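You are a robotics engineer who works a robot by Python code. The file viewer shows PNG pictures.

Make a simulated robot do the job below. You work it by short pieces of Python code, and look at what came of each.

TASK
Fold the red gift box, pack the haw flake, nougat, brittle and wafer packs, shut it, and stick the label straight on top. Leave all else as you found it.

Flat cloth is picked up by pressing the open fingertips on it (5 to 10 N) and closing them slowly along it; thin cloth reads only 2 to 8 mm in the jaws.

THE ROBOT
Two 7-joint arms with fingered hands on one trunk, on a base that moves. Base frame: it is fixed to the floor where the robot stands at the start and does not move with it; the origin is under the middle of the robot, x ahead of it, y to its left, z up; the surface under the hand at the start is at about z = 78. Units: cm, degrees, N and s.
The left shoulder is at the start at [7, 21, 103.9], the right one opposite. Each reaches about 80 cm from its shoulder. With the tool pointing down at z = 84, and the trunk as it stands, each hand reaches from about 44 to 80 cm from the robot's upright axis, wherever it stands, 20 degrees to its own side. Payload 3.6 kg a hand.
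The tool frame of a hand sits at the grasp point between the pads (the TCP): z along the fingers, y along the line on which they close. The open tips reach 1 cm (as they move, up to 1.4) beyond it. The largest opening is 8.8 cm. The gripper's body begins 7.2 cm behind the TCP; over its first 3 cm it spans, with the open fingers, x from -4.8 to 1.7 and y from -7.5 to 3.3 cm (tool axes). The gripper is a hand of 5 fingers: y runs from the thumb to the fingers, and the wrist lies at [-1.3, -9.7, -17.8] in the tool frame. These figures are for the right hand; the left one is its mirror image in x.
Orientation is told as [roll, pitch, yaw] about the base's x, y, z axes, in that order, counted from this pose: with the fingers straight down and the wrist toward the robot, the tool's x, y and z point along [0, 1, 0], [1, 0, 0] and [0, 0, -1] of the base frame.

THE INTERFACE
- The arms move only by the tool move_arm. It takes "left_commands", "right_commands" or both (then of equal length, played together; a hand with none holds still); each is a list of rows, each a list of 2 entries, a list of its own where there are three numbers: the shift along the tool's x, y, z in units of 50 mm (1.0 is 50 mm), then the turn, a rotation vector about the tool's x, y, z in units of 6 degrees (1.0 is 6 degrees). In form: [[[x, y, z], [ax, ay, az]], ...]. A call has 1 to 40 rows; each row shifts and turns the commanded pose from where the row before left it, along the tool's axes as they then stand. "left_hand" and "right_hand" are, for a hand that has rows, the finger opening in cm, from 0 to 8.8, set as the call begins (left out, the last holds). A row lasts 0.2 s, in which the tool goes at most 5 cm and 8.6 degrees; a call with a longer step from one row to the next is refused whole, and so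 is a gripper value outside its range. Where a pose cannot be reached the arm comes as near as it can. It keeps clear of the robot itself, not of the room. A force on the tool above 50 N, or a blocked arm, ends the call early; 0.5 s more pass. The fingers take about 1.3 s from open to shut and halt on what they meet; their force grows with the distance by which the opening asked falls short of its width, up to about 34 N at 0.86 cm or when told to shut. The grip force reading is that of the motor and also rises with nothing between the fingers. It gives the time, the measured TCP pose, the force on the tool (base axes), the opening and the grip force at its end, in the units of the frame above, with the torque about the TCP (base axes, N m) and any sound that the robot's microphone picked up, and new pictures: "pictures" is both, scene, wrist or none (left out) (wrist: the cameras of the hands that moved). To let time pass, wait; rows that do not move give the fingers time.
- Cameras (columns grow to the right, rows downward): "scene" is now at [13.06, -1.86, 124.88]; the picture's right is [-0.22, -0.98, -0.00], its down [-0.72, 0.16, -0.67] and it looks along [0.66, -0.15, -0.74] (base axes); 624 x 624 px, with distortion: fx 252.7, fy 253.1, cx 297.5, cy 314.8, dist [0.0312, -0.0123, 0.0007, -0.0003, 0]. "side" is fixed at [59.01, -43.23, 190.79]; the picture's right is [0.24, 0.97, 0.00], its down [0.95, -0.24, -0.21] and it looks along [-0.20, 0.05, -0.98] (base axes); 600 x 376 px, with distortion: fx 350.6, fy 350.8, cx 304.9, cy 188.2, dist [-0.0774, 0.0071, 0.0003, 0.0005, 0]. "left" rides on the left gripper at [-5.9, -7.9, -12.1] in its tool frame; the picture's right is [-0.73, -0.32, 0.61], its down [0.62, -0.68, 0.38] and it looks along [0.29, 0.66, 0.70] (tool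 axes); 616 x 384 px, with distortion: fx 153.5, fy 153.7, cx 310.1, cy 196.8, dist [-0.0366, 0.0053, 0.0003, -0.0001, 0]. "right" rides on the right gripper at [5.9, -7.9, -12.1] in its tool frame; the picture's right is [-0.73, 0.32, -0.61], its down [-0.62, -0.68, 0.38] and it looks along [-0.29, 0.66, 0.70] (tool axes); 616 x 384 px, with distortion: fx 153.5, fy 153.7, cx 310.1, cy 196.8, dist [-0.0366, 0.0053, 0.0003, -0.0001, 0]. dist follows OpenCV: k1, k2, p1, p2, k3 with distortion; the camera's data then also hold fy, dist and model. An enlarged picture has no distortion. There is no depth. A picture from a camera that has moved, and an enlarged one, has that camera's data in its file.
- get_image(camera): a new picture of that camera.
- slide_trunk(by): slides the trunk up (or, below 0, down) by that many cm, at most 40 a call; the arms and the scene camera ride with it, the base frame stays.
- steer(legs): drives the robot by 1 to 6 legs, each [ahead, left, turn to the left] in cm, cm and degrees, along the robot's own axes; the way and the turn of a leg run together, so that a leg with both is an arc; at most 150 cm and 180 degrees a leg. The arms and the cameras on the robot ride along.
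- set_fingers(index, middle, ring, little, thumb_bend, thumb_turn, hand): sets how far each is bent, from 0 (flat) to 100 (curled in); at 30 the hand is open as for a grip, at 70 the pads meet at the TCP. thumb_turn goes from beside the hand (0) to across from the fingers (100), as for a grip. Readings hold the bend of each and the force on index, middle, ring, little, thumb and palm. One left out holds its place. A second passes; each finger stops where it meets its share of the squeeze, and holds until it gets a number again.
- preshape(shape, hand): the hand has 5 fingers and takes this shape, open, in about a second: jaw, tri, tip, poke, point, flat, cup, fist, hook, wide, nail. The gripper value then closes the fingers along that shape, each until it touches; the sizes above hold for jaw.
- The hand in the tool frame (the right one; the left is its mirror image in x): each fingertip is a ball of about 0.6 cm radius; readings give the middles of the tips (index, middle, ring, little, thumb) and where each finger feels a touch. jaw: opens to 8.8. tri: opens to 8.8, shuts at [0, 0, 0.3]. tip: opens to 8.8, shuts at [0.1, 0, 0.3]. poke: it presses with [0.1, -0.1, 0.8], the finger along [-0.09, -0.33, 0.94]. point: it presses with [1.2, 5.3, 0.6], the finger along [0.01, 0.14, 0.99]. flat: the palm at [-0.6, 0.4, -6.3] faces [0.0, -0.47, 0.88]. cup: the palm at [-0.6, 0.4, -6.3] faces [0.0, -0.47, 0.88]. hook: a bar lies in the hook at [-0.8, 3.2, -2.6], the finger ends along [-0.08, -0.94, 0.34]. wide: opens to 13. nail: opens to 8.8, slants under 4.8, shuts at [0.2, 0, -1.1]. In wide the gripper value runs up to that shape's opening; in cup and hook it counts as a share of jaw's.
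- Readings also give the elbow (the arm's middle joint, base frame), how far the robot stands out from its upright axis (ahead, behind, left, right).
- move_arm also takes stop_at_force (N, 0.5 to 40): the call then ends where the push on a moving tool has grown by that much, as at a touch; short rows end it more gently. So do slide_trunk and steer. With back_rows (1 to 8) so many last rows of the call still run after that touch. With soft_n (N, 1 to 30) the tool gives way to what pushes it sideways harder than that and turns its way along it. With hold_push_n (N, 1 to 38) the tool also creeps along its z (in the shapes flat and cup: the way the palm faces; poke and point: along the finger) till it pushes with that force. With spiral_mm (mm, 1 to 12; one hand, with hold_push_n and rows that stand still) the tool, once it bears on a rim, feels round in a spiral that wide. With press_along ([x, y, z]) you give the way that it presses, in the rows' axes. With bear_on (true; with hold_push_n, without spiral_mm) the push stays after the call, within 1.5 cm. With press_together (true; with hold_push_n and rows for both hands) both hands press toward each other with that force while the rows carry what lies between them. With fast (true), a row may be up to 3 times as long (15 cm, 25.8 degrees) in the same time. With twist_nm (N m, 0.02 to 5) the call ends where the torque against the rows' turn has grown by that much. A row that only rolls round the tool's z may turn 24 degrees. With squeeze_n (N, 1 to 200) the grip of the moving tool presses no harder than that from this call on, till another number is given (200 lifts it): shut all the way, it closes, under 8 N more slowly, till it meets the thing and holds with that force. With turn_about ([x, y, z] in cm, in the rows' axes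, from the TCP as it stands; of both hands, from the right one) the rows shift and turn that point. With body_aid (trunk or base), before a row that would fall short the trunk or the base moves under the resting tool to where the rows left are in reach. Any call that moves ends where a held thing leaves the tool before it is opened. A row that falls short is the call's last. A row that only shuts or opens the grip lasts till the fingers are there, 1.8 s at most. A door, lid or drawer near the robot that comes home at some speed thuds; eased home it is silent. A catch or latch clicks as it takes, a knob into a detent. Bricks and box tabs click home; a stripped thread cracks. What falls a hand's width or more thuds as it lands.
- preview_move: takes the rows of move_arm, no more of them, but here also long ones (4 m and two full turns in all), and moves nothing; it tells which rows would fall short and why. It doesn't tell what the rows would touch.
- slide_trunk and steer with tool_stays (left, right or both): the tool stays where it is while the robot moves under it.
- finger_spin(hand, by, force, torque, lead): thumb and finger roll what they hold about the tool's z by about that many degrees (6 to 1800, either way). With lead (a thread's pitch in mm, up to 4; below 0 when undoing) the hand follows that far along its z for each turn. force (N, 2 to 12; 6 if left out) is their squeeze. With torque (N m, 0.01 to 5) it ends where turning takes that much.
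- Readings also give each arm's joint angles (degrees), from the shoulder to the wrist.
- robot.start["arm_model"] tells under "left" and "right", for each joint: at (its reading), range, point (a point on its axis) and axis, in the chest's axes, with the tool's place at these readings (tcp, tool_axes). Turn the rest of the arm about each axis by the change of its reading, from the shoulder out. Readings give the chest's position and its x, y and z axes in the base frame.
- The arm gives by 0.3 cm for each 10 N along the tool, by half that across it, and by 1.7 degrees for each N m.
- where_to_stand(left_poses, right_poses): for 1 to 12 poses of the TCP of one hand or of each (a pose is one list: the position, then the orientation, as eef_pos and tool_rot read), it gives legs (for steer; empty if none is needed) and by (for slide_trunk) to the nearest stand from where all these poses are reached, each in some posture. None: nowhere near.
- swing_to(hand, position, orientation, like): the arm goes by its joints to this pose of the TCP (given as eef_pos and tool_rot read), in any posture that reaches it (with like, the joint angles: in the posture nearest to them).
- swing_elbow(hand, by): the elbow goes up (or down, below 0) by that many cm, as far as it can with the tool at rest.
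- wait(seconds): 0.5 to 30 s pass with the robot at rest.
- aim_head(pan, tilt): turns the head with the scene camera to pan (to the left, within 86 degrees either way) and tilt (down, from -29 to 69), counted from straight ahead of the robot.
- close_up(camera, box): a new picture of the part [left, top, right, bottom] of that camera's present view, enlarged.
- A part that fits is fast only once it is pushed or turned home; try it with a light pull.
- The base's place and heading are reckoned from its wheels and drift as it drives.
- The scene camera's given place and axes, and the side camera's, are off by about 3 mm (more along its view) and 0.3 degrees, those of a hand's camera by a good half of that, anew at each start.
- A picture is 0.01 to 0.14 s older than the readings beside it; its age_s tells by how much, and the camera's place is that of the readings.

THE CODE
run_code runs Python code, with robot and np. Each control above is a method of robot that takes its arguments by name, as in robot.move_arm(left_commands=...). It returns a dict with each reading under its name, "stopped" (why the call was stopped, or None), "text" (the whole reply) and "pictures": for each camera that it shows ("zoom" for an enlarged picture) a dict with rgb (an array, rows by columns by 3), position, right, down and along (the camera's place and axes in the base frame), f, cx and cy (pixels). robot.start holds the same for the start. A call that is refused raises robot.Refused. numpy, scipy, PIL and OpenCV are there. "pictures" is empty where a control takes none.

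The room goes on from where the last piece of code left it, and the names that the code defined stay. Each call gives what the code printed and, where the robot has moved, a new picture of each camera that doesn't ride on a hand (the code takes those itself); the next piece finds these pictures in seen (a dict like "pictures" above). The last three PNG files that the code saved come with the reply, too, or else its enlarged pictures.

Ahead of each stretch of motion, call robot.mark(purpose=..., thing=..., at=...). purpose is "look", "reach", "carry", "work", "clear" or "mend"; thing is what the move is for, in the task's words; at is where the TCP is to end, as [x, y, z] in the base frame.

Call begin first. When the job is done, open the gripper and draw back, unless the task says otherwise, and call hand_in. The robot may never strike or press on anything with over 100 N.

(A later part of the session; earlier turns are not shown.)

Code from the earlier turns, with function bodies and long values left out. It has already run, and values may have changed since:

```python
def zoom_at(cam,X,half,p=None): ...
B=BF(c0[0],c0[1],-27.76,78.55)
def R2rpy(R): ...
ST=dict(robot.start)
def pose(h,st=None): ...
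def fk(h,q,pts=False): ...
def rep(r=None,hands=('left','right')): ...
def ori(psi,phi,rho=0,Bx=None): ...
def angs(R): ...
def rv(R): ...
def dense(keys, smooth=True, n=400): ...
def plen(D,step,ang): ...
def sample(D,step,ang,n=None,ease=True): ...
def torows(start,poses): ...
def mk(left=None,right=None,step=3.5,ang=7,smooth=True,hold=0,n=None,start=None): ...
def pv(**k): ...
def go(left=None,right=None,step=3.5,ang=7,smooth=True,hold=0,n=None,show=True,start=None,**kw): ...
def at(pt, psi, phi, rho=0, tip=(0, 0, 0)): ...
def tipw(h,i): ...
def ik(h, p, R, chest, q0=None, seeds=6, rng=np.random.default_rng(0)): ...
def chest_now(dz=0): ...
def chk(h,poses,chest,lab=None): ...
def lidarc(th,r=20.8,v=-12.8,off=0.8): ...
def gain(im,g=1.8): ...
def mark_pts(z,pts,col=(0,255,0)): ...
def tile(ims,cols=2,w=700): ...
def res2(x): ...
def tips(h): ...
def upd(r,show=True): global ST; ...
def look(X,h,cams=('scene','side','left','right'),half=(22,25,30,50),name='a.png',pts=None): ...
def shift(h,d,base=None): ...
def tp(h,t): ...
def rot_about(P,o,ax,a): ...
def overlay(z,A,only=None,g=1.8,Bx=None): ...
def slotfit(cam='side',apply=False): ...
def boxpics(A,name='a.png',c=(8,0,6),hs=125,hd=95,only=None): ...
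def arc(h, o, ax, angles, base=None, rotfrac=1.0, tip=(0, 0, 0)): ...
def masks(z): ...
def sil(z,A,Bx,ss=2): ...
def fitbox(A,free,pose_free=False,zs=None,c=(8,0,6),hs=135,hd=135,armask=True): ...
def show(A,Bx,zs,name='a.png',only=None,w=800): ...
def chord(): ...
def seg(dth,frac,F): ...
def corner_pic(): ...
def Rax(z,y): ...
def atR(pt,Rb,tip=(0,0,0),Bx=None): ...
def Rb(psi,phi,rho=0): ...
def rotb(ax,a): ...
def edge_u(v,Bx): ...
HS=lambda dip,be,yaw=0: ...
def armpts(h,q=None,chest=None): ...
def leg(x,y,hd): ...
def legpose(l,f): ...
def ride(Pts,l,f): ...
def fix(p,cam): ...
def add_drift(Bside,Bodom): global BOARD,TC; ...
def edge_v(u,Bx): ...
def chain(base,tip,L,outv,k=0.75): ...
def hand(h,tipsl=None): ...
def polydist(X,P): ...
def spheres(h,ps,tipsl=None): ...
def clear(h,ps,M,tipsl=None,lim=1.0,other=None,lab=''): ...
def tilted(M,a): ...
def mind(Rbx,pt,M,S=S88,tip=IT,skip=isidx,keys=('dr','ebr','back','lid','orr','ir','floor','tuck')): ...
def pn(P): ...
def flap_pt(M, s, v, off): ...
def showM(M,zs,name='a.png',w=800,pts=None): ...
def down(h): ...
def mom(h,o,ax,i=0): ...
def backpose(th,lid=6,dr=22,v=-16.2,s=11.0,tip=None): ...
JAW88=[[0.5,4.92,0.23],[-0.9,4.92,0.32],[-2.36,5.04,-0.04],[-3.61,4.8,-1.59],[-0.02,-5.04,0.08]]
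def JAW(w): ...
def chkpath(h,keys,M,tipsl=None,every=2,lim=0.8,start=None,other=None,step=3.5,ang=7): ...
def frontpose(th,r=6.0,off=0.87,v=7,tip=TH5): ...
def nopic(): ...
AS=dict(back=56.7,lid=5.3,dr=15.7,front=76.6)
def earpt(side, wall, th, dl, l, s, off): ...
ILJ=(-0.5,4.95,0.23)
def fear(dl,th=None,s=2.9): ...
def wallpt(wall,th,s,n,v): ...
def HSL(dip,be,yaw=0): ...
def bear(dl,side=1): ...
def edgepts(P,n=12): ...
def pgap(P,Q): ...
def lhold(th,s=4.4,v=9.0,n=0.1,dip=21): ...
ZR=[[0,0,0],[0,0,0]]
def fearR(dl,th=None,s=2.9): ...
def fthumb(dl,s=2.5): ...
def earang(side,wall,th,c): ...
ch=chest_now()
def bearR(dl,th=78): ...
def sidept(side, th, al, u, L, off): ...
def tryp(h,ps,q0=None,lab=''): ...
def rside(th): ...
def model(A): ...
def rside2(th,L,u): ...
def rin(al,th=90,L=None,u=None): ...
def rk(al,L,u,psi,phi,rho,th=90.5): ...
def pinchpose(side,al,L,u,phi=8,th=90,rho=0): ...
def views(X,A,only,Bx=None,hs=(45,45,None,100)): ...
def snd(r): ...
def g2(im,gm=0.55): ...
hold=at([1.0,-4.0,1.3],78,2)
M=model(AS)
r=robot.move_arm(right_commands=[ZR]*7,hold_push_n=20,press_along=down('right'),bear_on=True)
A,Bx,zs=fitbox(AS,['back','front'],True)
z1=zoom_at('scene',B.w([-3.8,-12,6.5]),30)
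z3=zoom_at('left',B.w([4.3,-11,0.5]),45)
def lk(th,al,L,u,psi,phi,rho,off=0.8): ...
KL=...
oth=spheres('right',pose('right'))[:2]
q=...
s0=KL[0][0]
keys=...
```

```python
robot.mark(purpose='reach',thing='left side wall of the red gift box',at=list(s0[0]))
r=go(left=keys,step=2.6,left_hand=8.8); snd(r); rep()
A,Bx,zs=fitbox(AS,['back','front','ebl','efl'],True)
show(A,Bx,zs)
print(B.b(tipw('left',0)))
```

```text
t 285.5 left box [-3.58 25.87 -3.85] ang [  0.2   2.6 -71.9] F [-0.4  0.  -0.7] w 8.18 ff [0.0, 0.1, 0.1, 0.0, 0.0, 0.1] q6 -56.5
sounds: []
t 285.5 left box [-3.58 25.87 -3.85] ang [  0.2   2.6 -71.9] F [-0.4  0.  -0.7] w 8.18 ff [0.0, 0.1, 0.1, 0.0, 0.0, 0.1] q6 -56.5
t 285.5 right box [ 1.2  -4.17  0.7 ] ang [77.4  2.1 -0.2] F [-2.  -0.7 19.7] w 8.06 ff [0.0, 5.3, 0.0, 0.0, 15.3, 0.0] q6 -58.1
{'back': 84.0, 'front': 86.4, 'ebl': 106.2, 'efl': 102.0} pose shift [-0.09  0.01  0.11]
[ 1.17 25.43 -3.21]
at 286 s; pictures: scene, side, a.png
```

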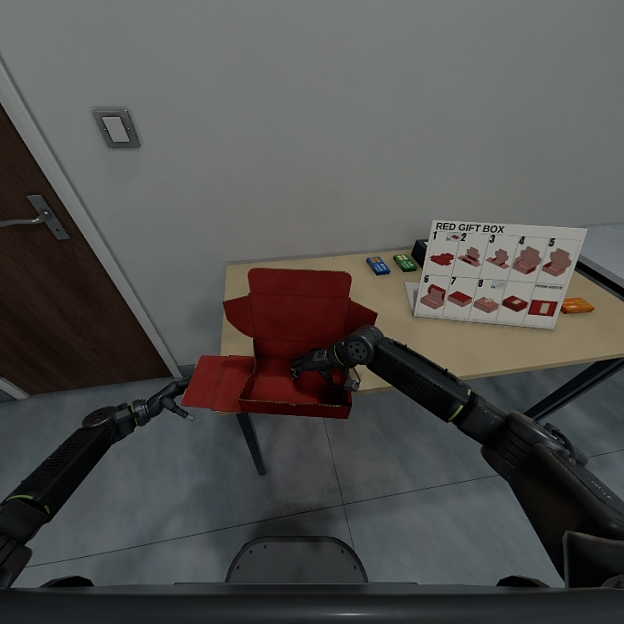

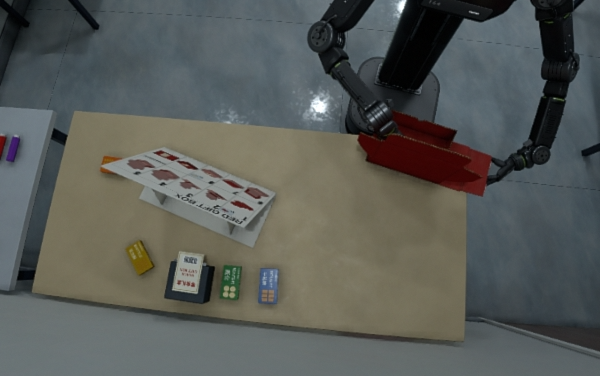

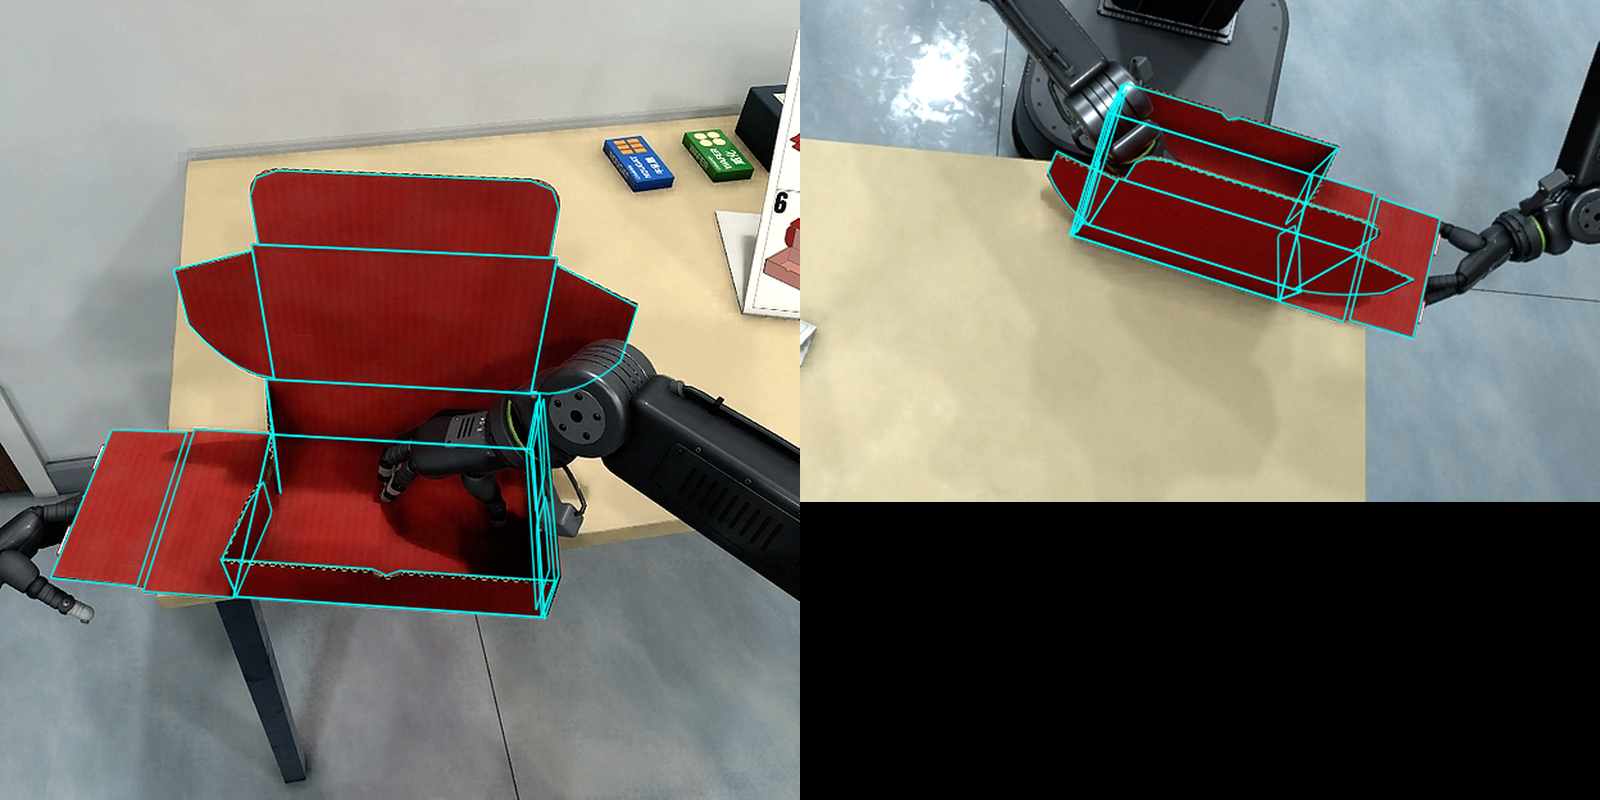

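```python
B.set(Bx.x,Bx.y,Bx.a)
ks=[k[0] for k in KL[1:12]]
robot.mark(purpose='work',thing='left side wall of the red gift box',at=list(ks[-1][0]))
r=go(left=ks,step=1.4,ang=5); snd(r); rep()
zs=views(B.w([-1,10,5]),{**AS,'ol':90,'il':70},['front','ol','il','back','efl','ebl'],hs=(55,55,120,None))
print([B.b(tipw('left',i)).round(1) for i in range(5)])
```

```text
t 291.2 left box [-1.46 12.15  9.17] ang [-77.2  19.3  -8.7] F [-0.4  1.3  1. ] w 8.08 ff [0.0, 2.2, 0.0, 0.0, 0.0, 0.0] q6 -69.6
sounds: []
t 291.2 left box [-1.46 12.15  9.17] ang [-77.2  19.3  -8.7] F [-0.4  1.3  1. ] w 8.08 ff [0.0, 2.2, 0.0, 0.0, 0.0, 0.0] q6 -69.6
t 291.2 right box [ 1.3 -4.2  0.7] ang [77.5  2.1  0. ] F [-2.5 -0.6 20.2] w 8.13 ff [0.0, 5.9, 0.1, 0.0, 14.6, 0.0] q6 -58.1
[array([-1. ,  7.5, 10.6]), array([ 0.5,  7.5, 10.5]), array([ 1.8,  7.9, 10.4]), array([ 3.2,  9.1, 11.6]), array([-2.5, 16.7,  7.4])]
at 292 s; pictures: scene, side, a.png, b.png
```

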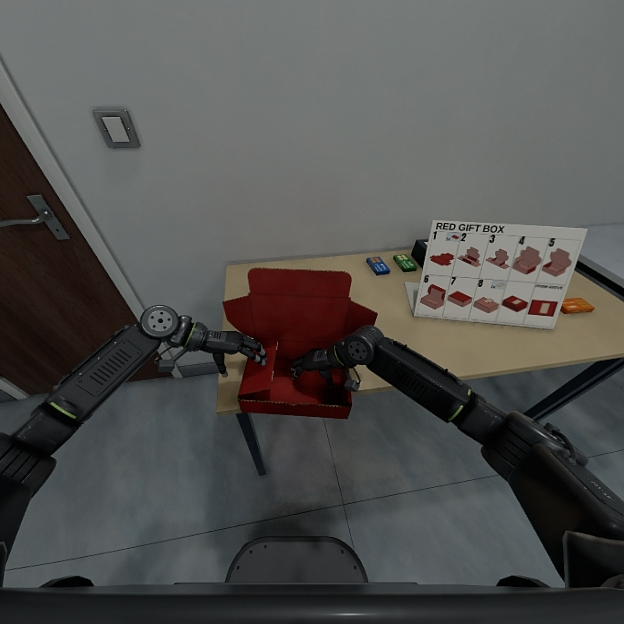

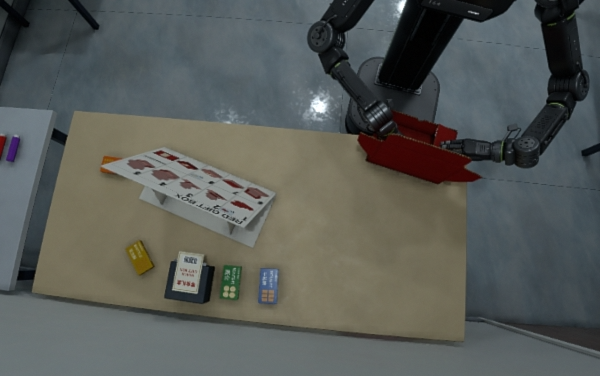

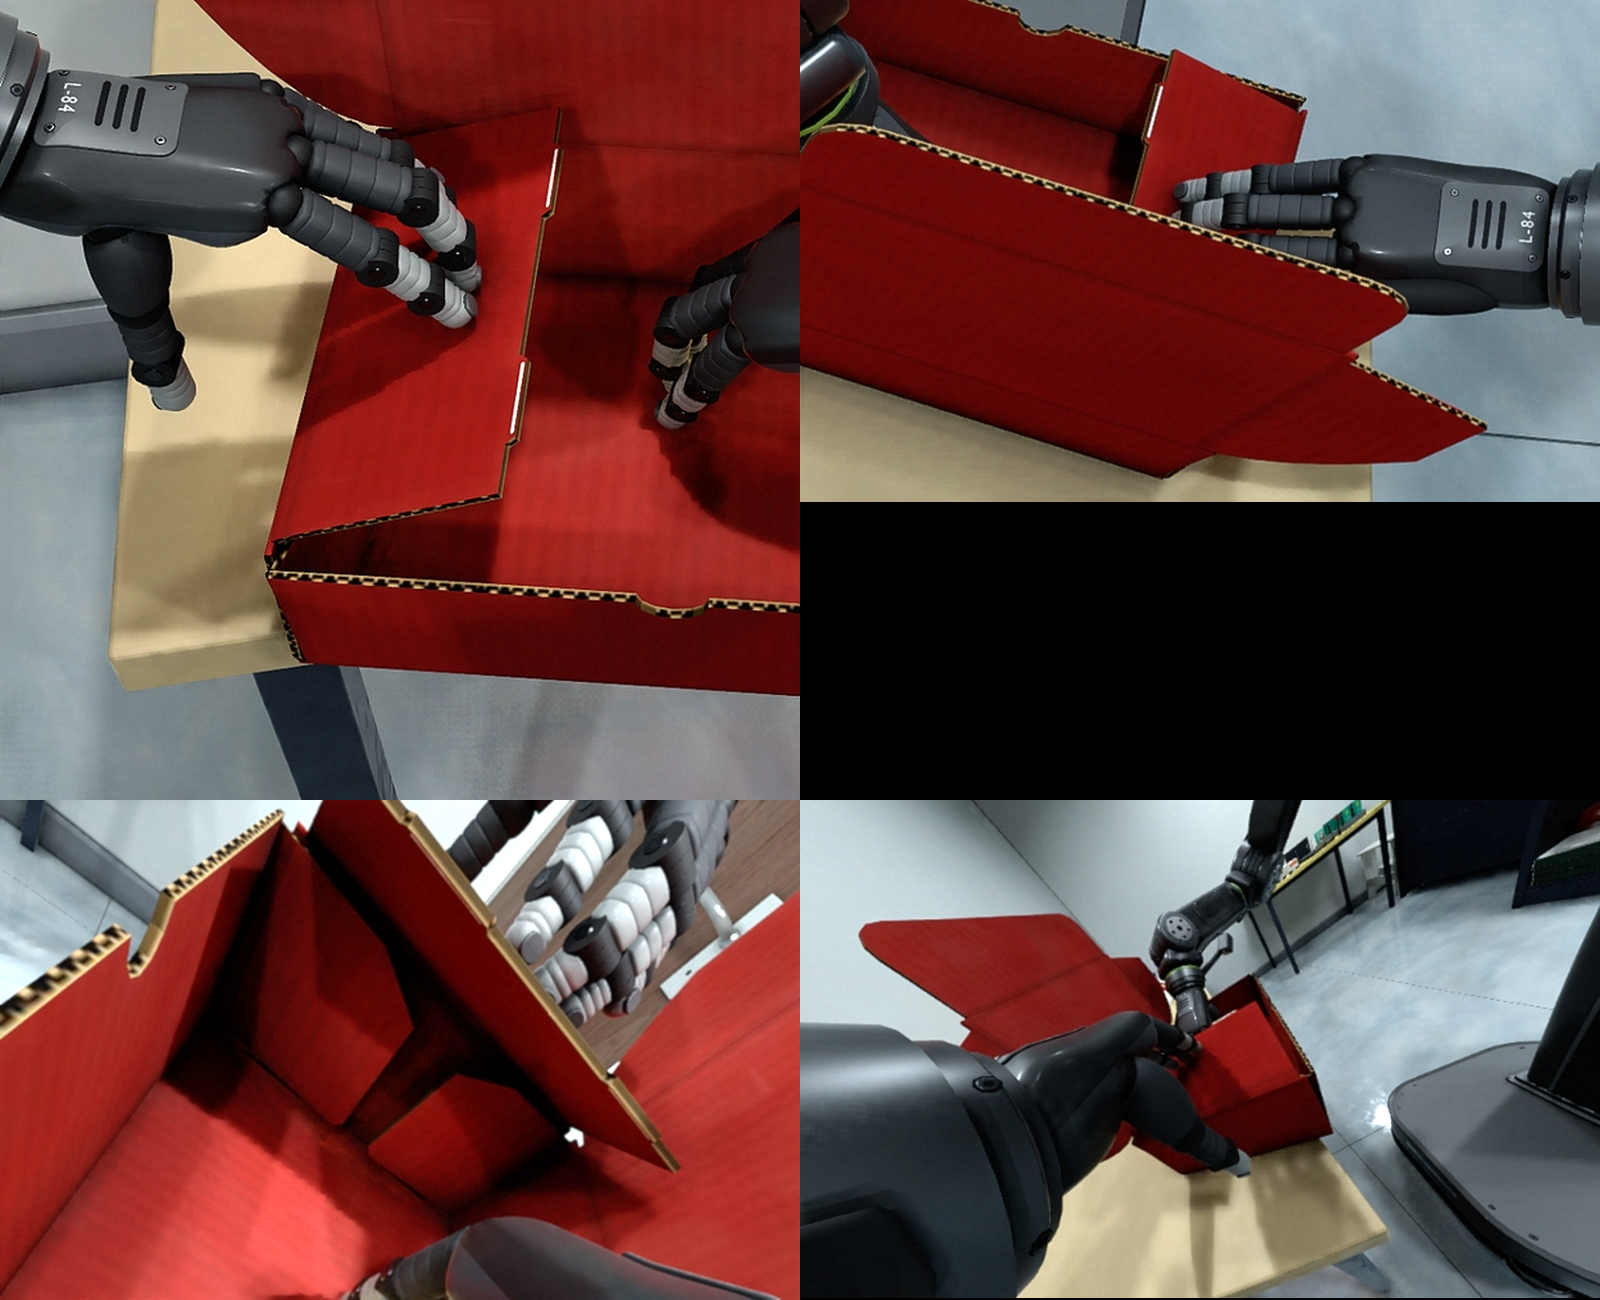

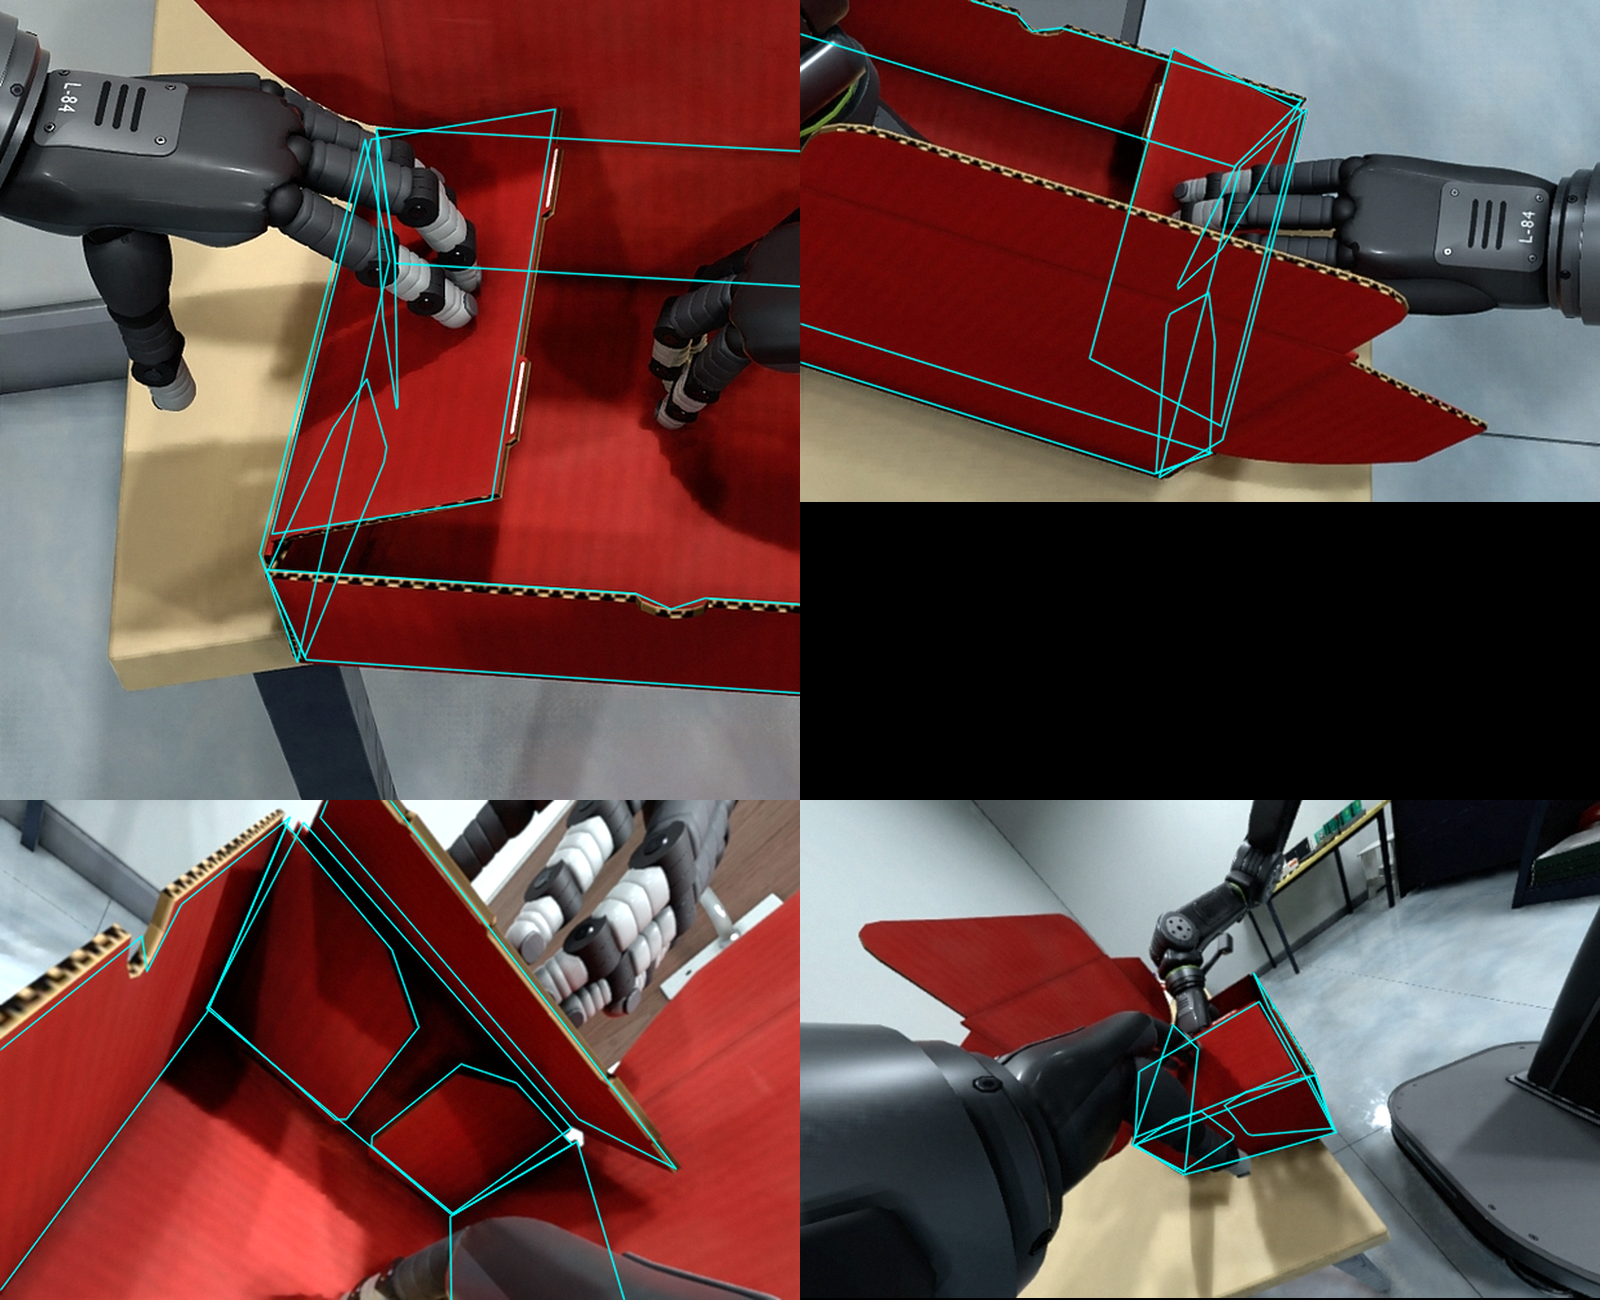

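```python
p6,w6=pinchpose(1,108,5.6,-1.3,12,rho=2)
pa,wa=pinchpose(1,124,5.5,-1.3,8,rho=2); pb,wb=pinchpose(1,138,5.4,-1.3,5,rho=2)
clear('left',pb,model({**AS,'ol':90,'il':138,'back':88}),JAW(wb),lim=1.5,other=oth)
robot.mark(purpose='work',thing='left inner wall of the red gift box',at=list(pb[0]))
r=go(left=[lk(90,88,5.7,-1.2,85,14,2)],step=0.8,ang=5)
r=go(left=[p6,pa],step=0.6,left_hand=round(w6+0.3,1),stop_at_force=10); snd(r)
if not r['stopped']:
    r=go(left=[pb],step=0.5,left_hand=round(wb+0.5,1),stop_at_force=10); snd(r)
zs=views(B.w([-1,10,4]),{**AS,'ol':90,'il':136,'efl':92,'ebl':92},['front','ol','il','back','efl','ebl'],hs=(55,55,100,None))
print([B.b(tipw('left',i)).round(1) for i in range(5)])
```

```text
index3-il -0.1, middle3-il -0.1, thumb3-ol -0.0, ring3-il 0.2, thumb2-ol 0.3, thumb1-ol 0.3, thumb1-il 0.7, index2-il 0.8, thumb2-il 0.9
t 293.4 left box [-1.18 11.28  8.01] ang [-85.1  14.1  -2. ] F [0.9 0.2 1.4] w 8.02 ff [0.1, 1.9, 0.0, 0.0, 0.0, 0.0] q6 -68.5
t 295.6 left box [-0.73 10.32  5.52] ang [-90.3   8.    2.1] F [0.1 0.3 5.8] w 5.99 ff [0.3, 4.1, 0.0, 0.1, 0.0, 0.0] q6 -69.1
sounds: []
t 297.2 left box [-0.89 10.81  4.5 ] ang [-89.7   4.7   1.8] F [ 0.9 -0.7  1.2] w 4.2 ff [1.2, 0.3, 0.5, 0.0, 3.0, 0.0] q6 -69.5
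sounds: []
[array([-1.4,  8. ,  4.4]), array([0. , 7.9, 4.5]), array([1.4, 8.4, 4.8]), array([2.7, 8.5, 5.9]), array([-0.9, 13.4,  3.9])]
at 298 s; pictures: scene, side, a.png, b.png
```

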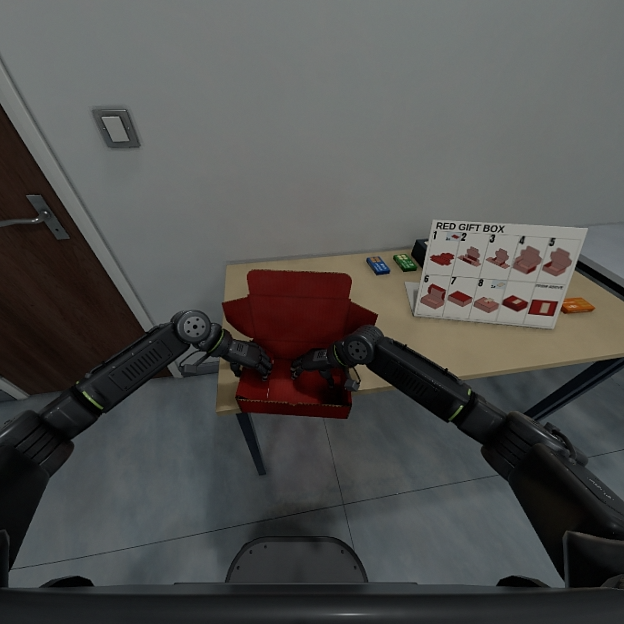

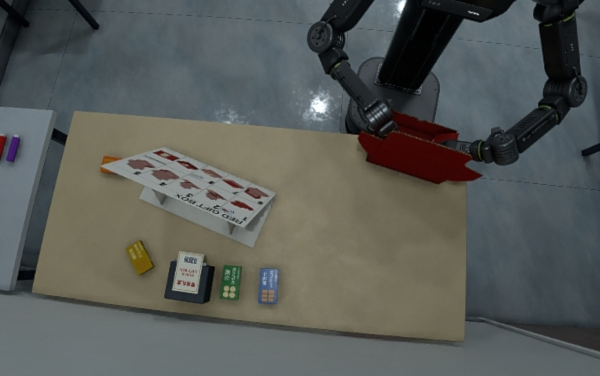

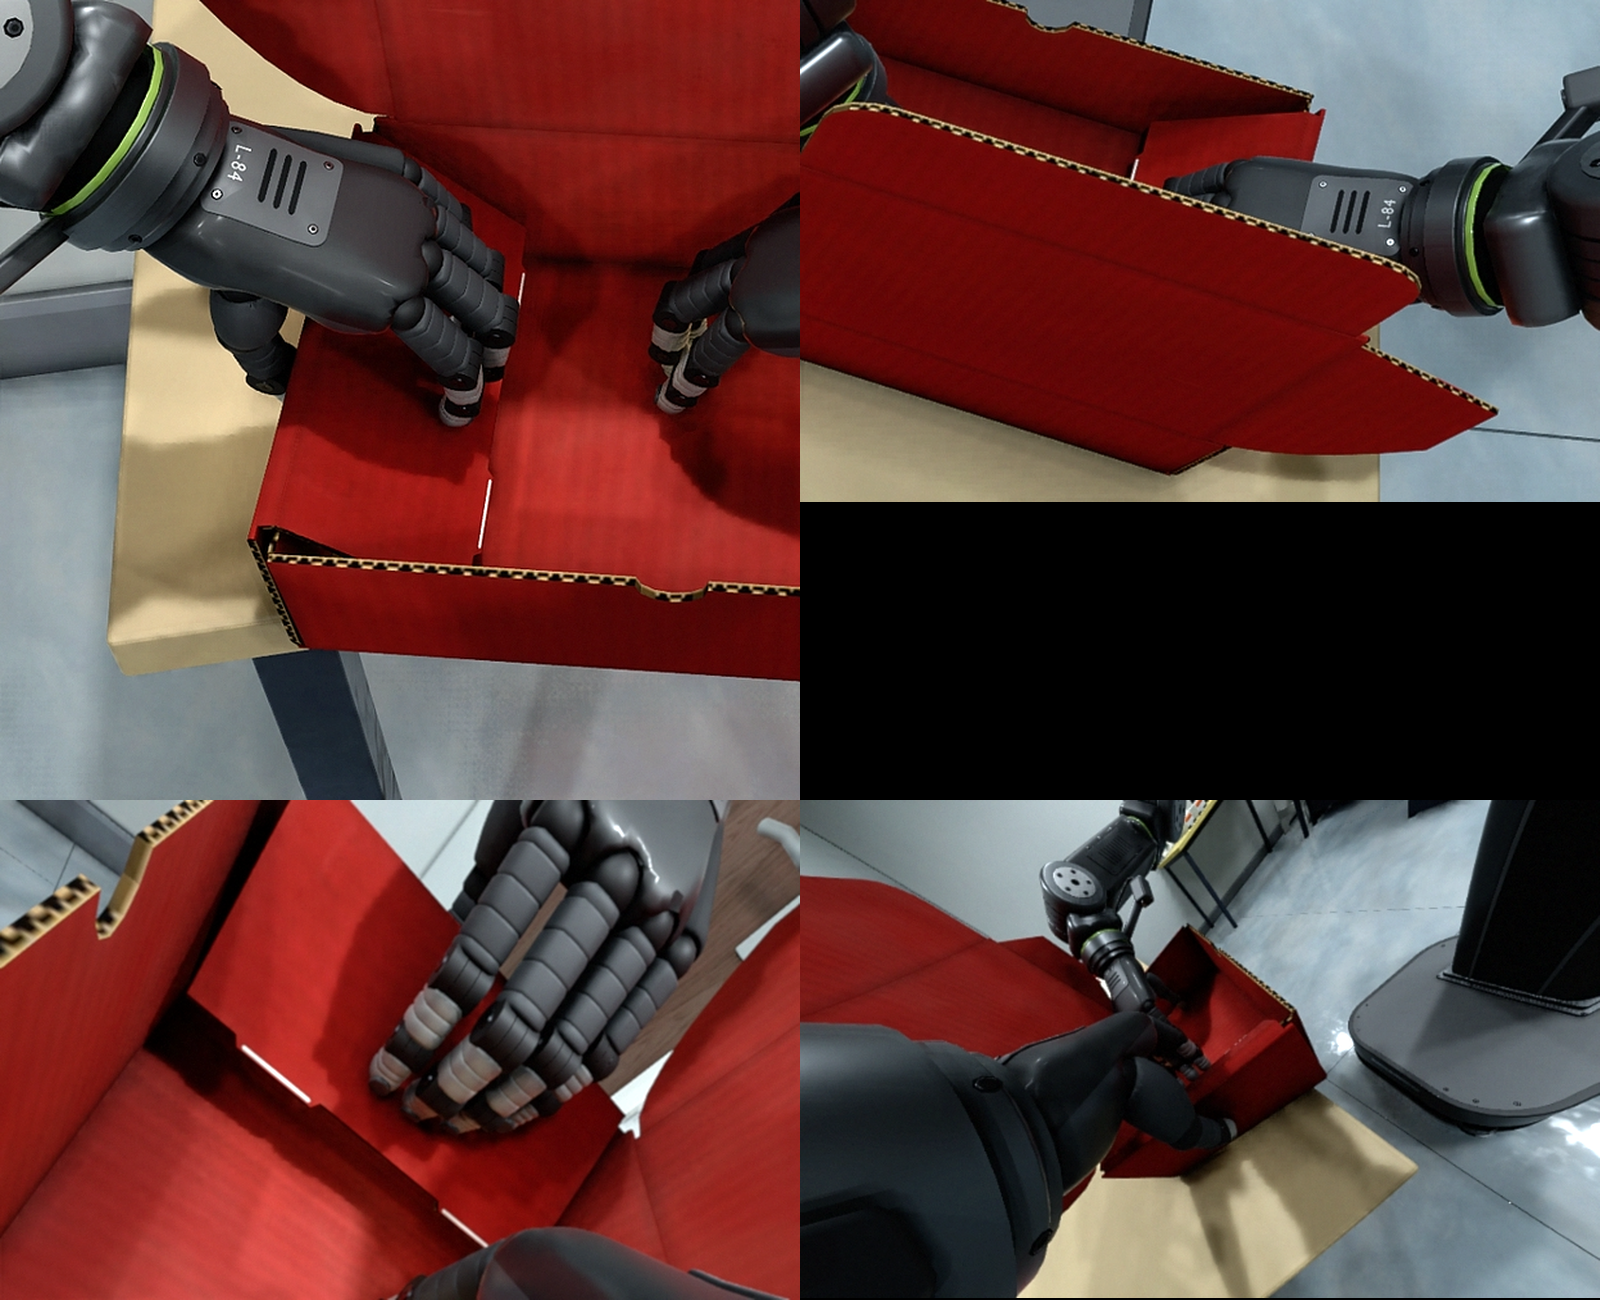

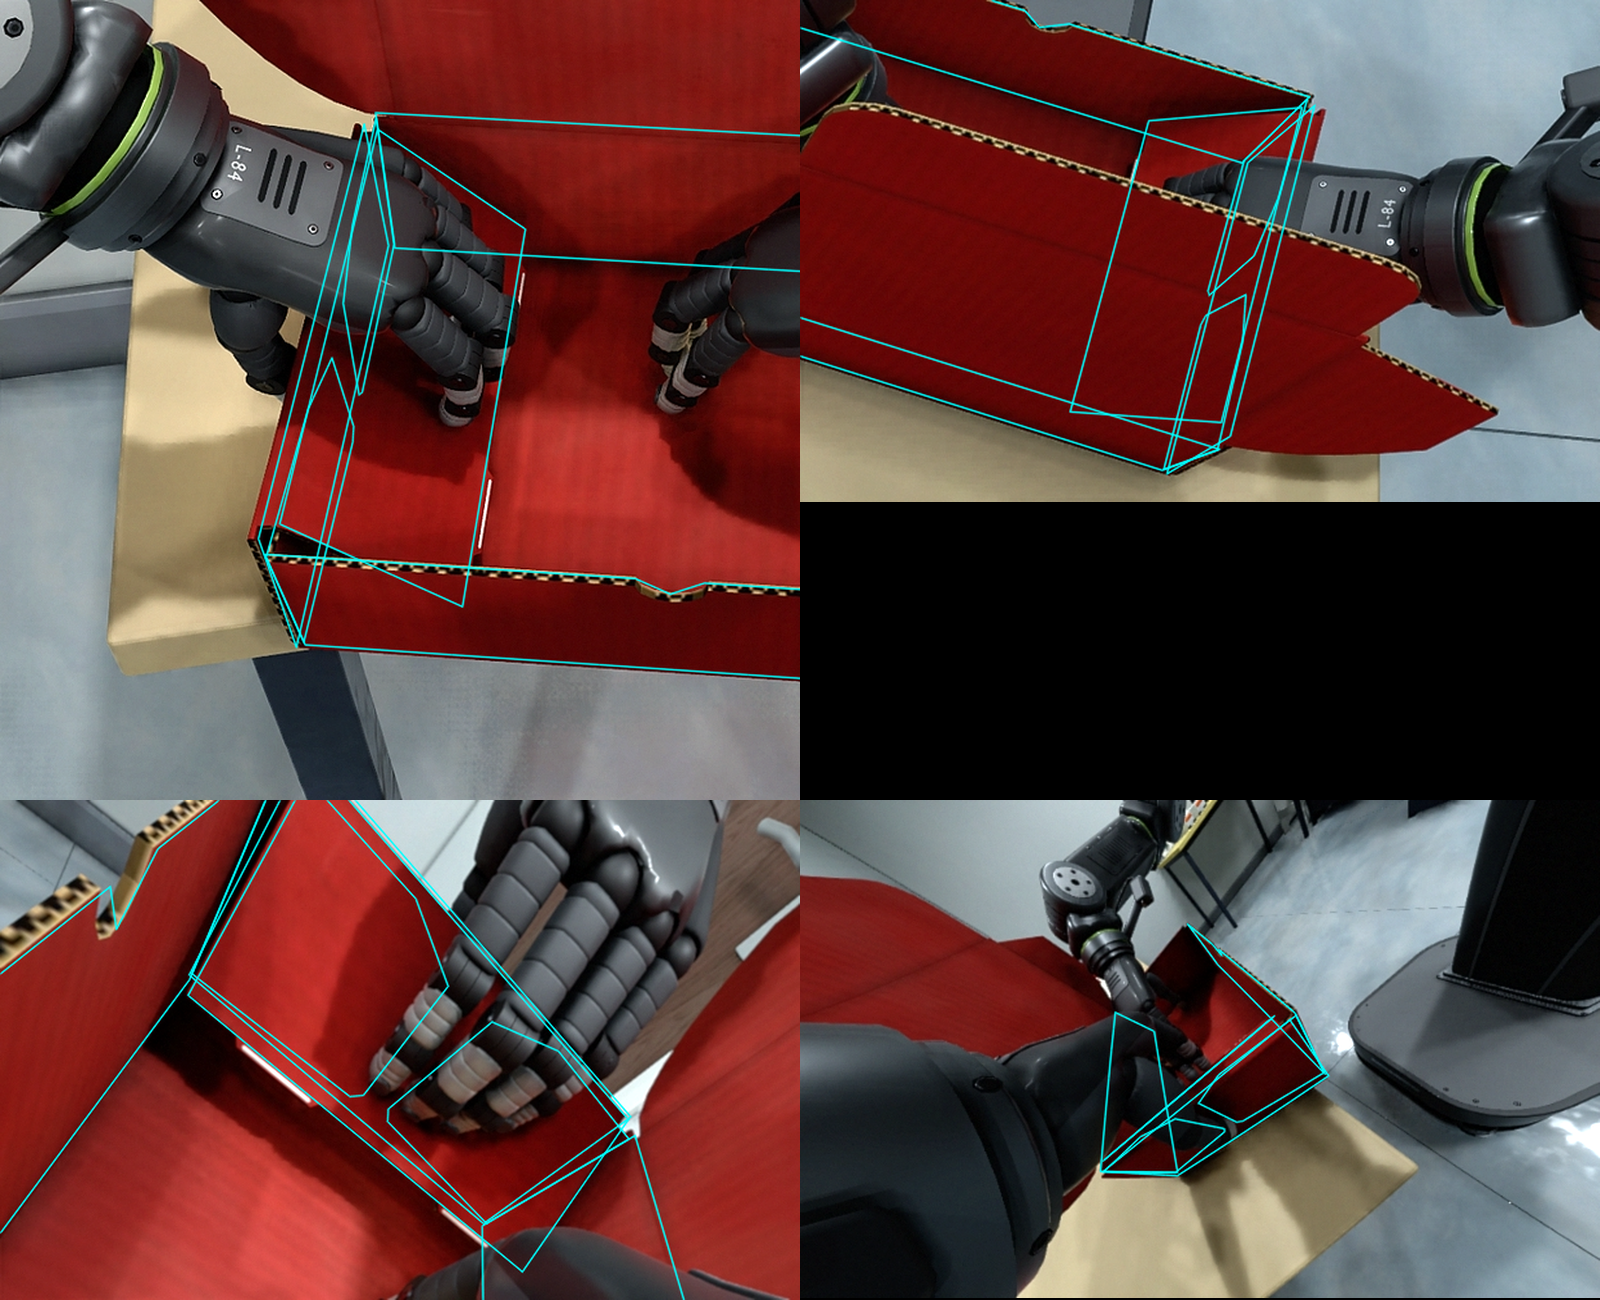

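```python
pc,wc=pinchpose(1,157,5.3,-1.3,2,rho=2)
pd=at([-0.8,12.4,2.7],-90,0,2)
robot.mark(purpose='work',thing='left inner wall of the red gift box',at=list(pd[0]))
r=go(left=[pc],step=0.6,left_hand=round(wc+0.1,1)); snd(r)
r=go(left=[pd],n=2,hold=6,left_hand=0); snd(r)
print(ST['left_gripper_force'],ST['left_touch'])
z1=zoom_at('scene',B.w([-3.8,12,4.5]),25); z2=zoom_at('right',B.w([-4.3,11.8,0.5]),35); z3=zoom_at('right',B.w([4.3,11.8,0.5]),35); z4=zoom_at('left',B.w([-5,12.3,6]),85)
tile([g2(z['rgb']) for z in (z1,z4,z2,z3)],w=800).save('a.png')
```

```text
t 299.3 left box [-0.76 11.35  3.46] ang [-90.2   1.8   2. ] F [0.2 3.5 2.3] w 3.21 ff [2.0, 0.6, 0.0, 0.0, 6.2, 0.1] q6 -69.8
sounds: []
t 301.7 left box [-0.71 12.25  2.95] ang [-90.2   0.3   2.1] F [-0.2  3.7  9.9] w 1.72 ff [12.2, 5.3, 0.0, 0.0, 21.4, 0.1] q6 -70.3
sounds: []
30.7 [[-0.55, 0.71, 0.08], [0.9, 0.66, 0.13], None, None, [-0.17, -0.2, -0.19]]
at 303 s; pictures: scene, side, a.png
```

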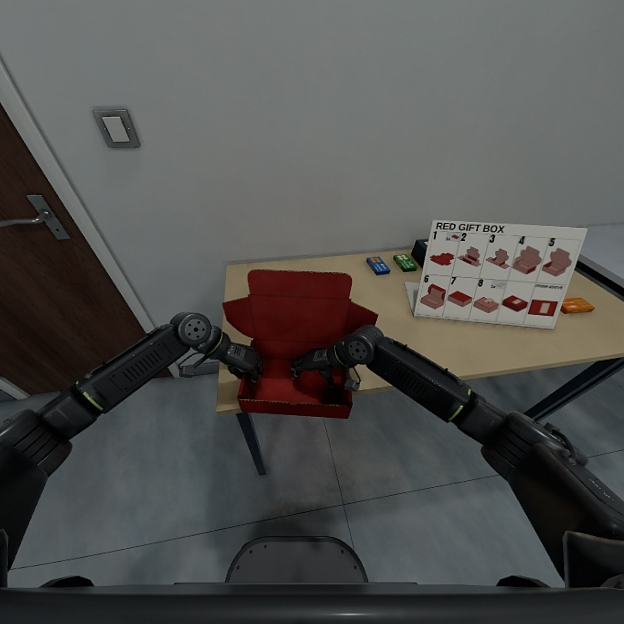

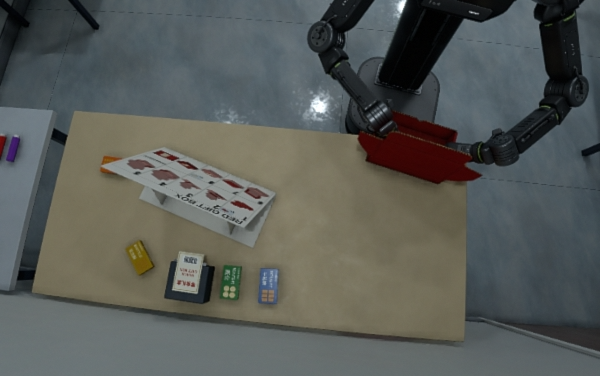

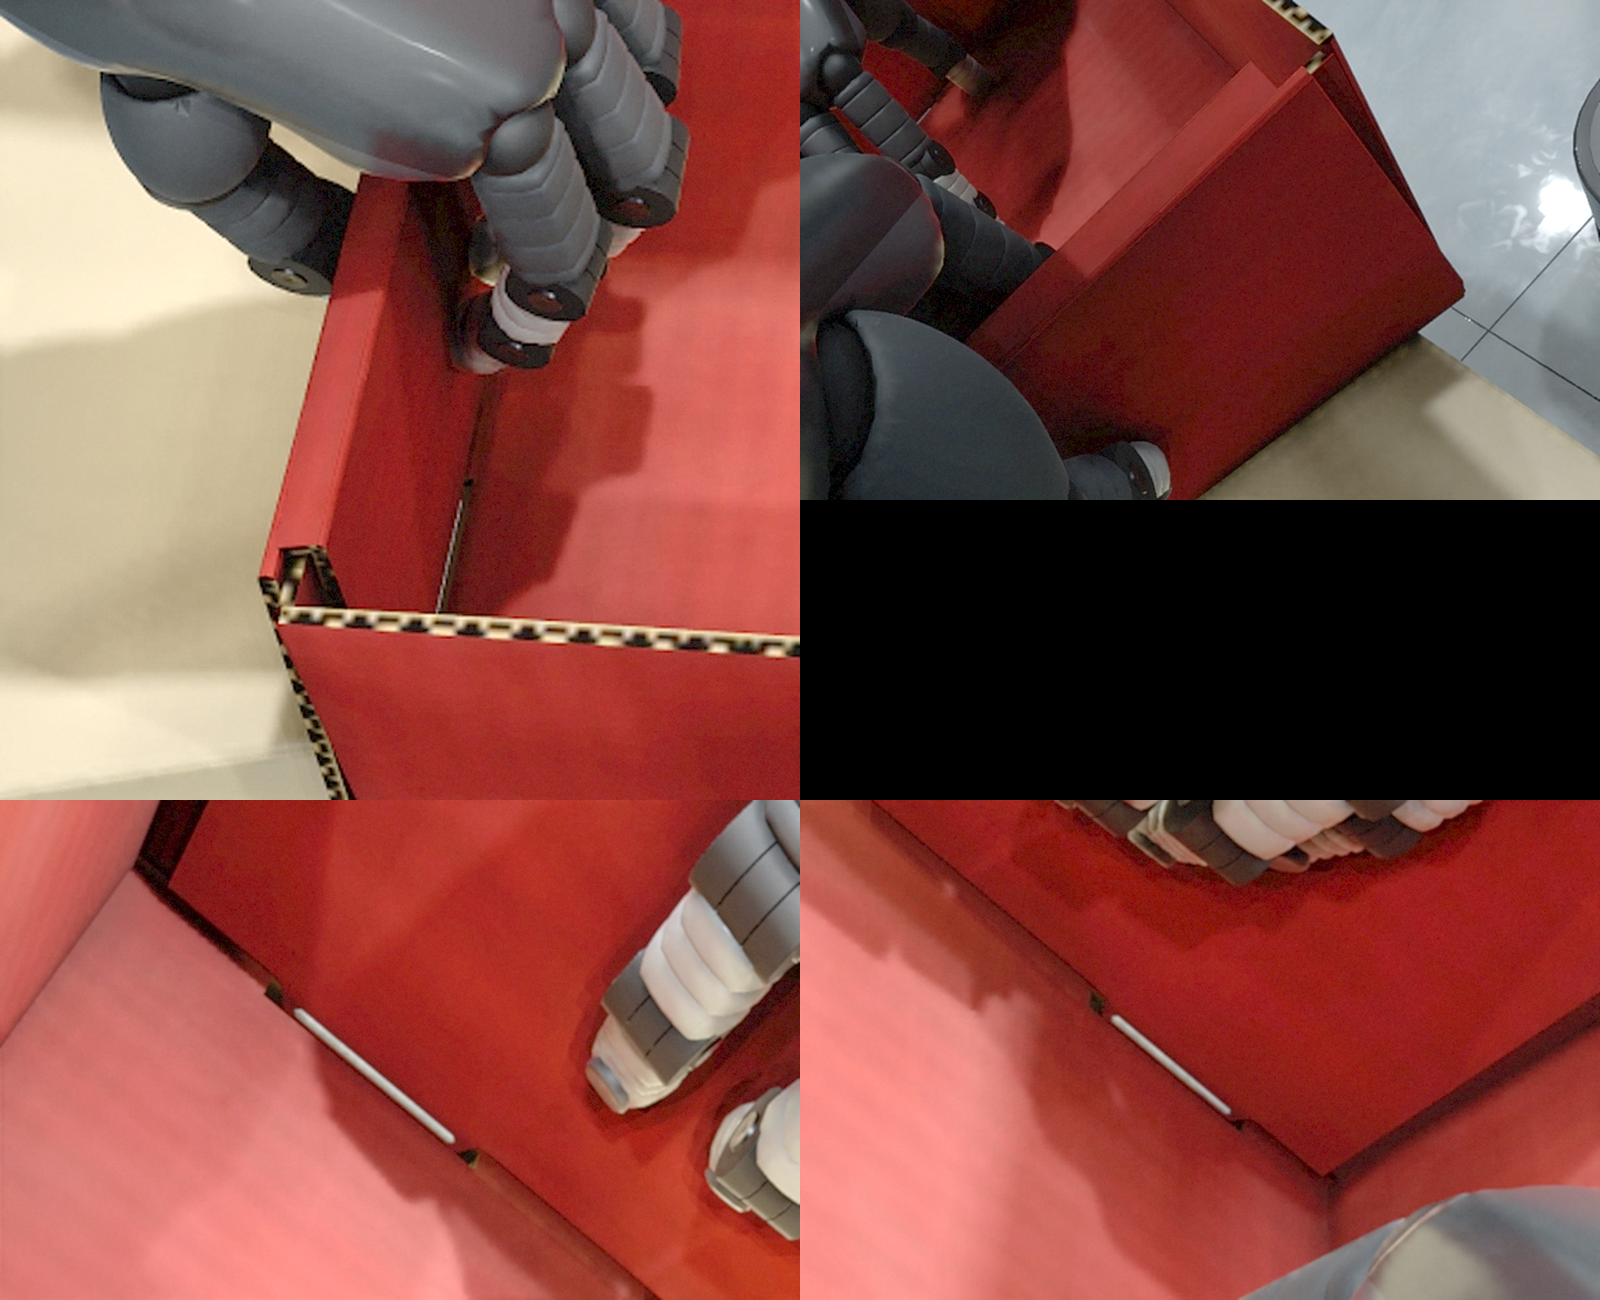

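```python
t=shift('left',[0,0,-0.9])
r=go(left=[t],n=3,hold=4,left_hand=0,squeeze_n=7); snd(r); rep()
print(ST['left_gripper_force'],ST['left_touch'])
z1=zoom_at('scene',B.w([-3.8,12,4.5]),25); z2=zoom_at('right',B.w([-4.3,11.8,0.5]),35); z3=zoom_at('right',B.w([4.3,11.8,0.5]),35); z4=zoom_at('left',B.w([-5,12.3,6]),85)
tile([g2(z['rgb']) for z in (z1,z4,z2,z3)],w=800).save('a.png')
```

```text
t 306.1 left box [-0.85 12.28  1.98] ang [-90.3  -0.    2.1] F [-0.2  2.8  4.3] w 1.25 ff [1.5, 1.3, 0.0, 0.0, 4.3, 0.1] q6 -69.6
sounds: []
t 306.1 left box [-0.85 12.28  1.98] ang [-90.3  -0.    2.1] F [-0.2  2.8  4.3] w 1.25 ff [1.5, 1.3, 0.0, 0.0, 4.3, 0.1] q6 -69.6
t 306.1 right box [ 1.29 -4.23  0.85] ang [77.4  2.1 -0.2] F [-1.4 -1.6 20.9] w 7.97 ff [0.0, 5.5, 0.0, 0.0, 15.3, 0.1] q6 -58.2
7.4 [[-0.41, 0.59, 0.34], [0.86, 0.6, 0.09], None, None, [-0.09, -0.31, 0.07]]
at 307 s; pictures: scene, side, a.png
```

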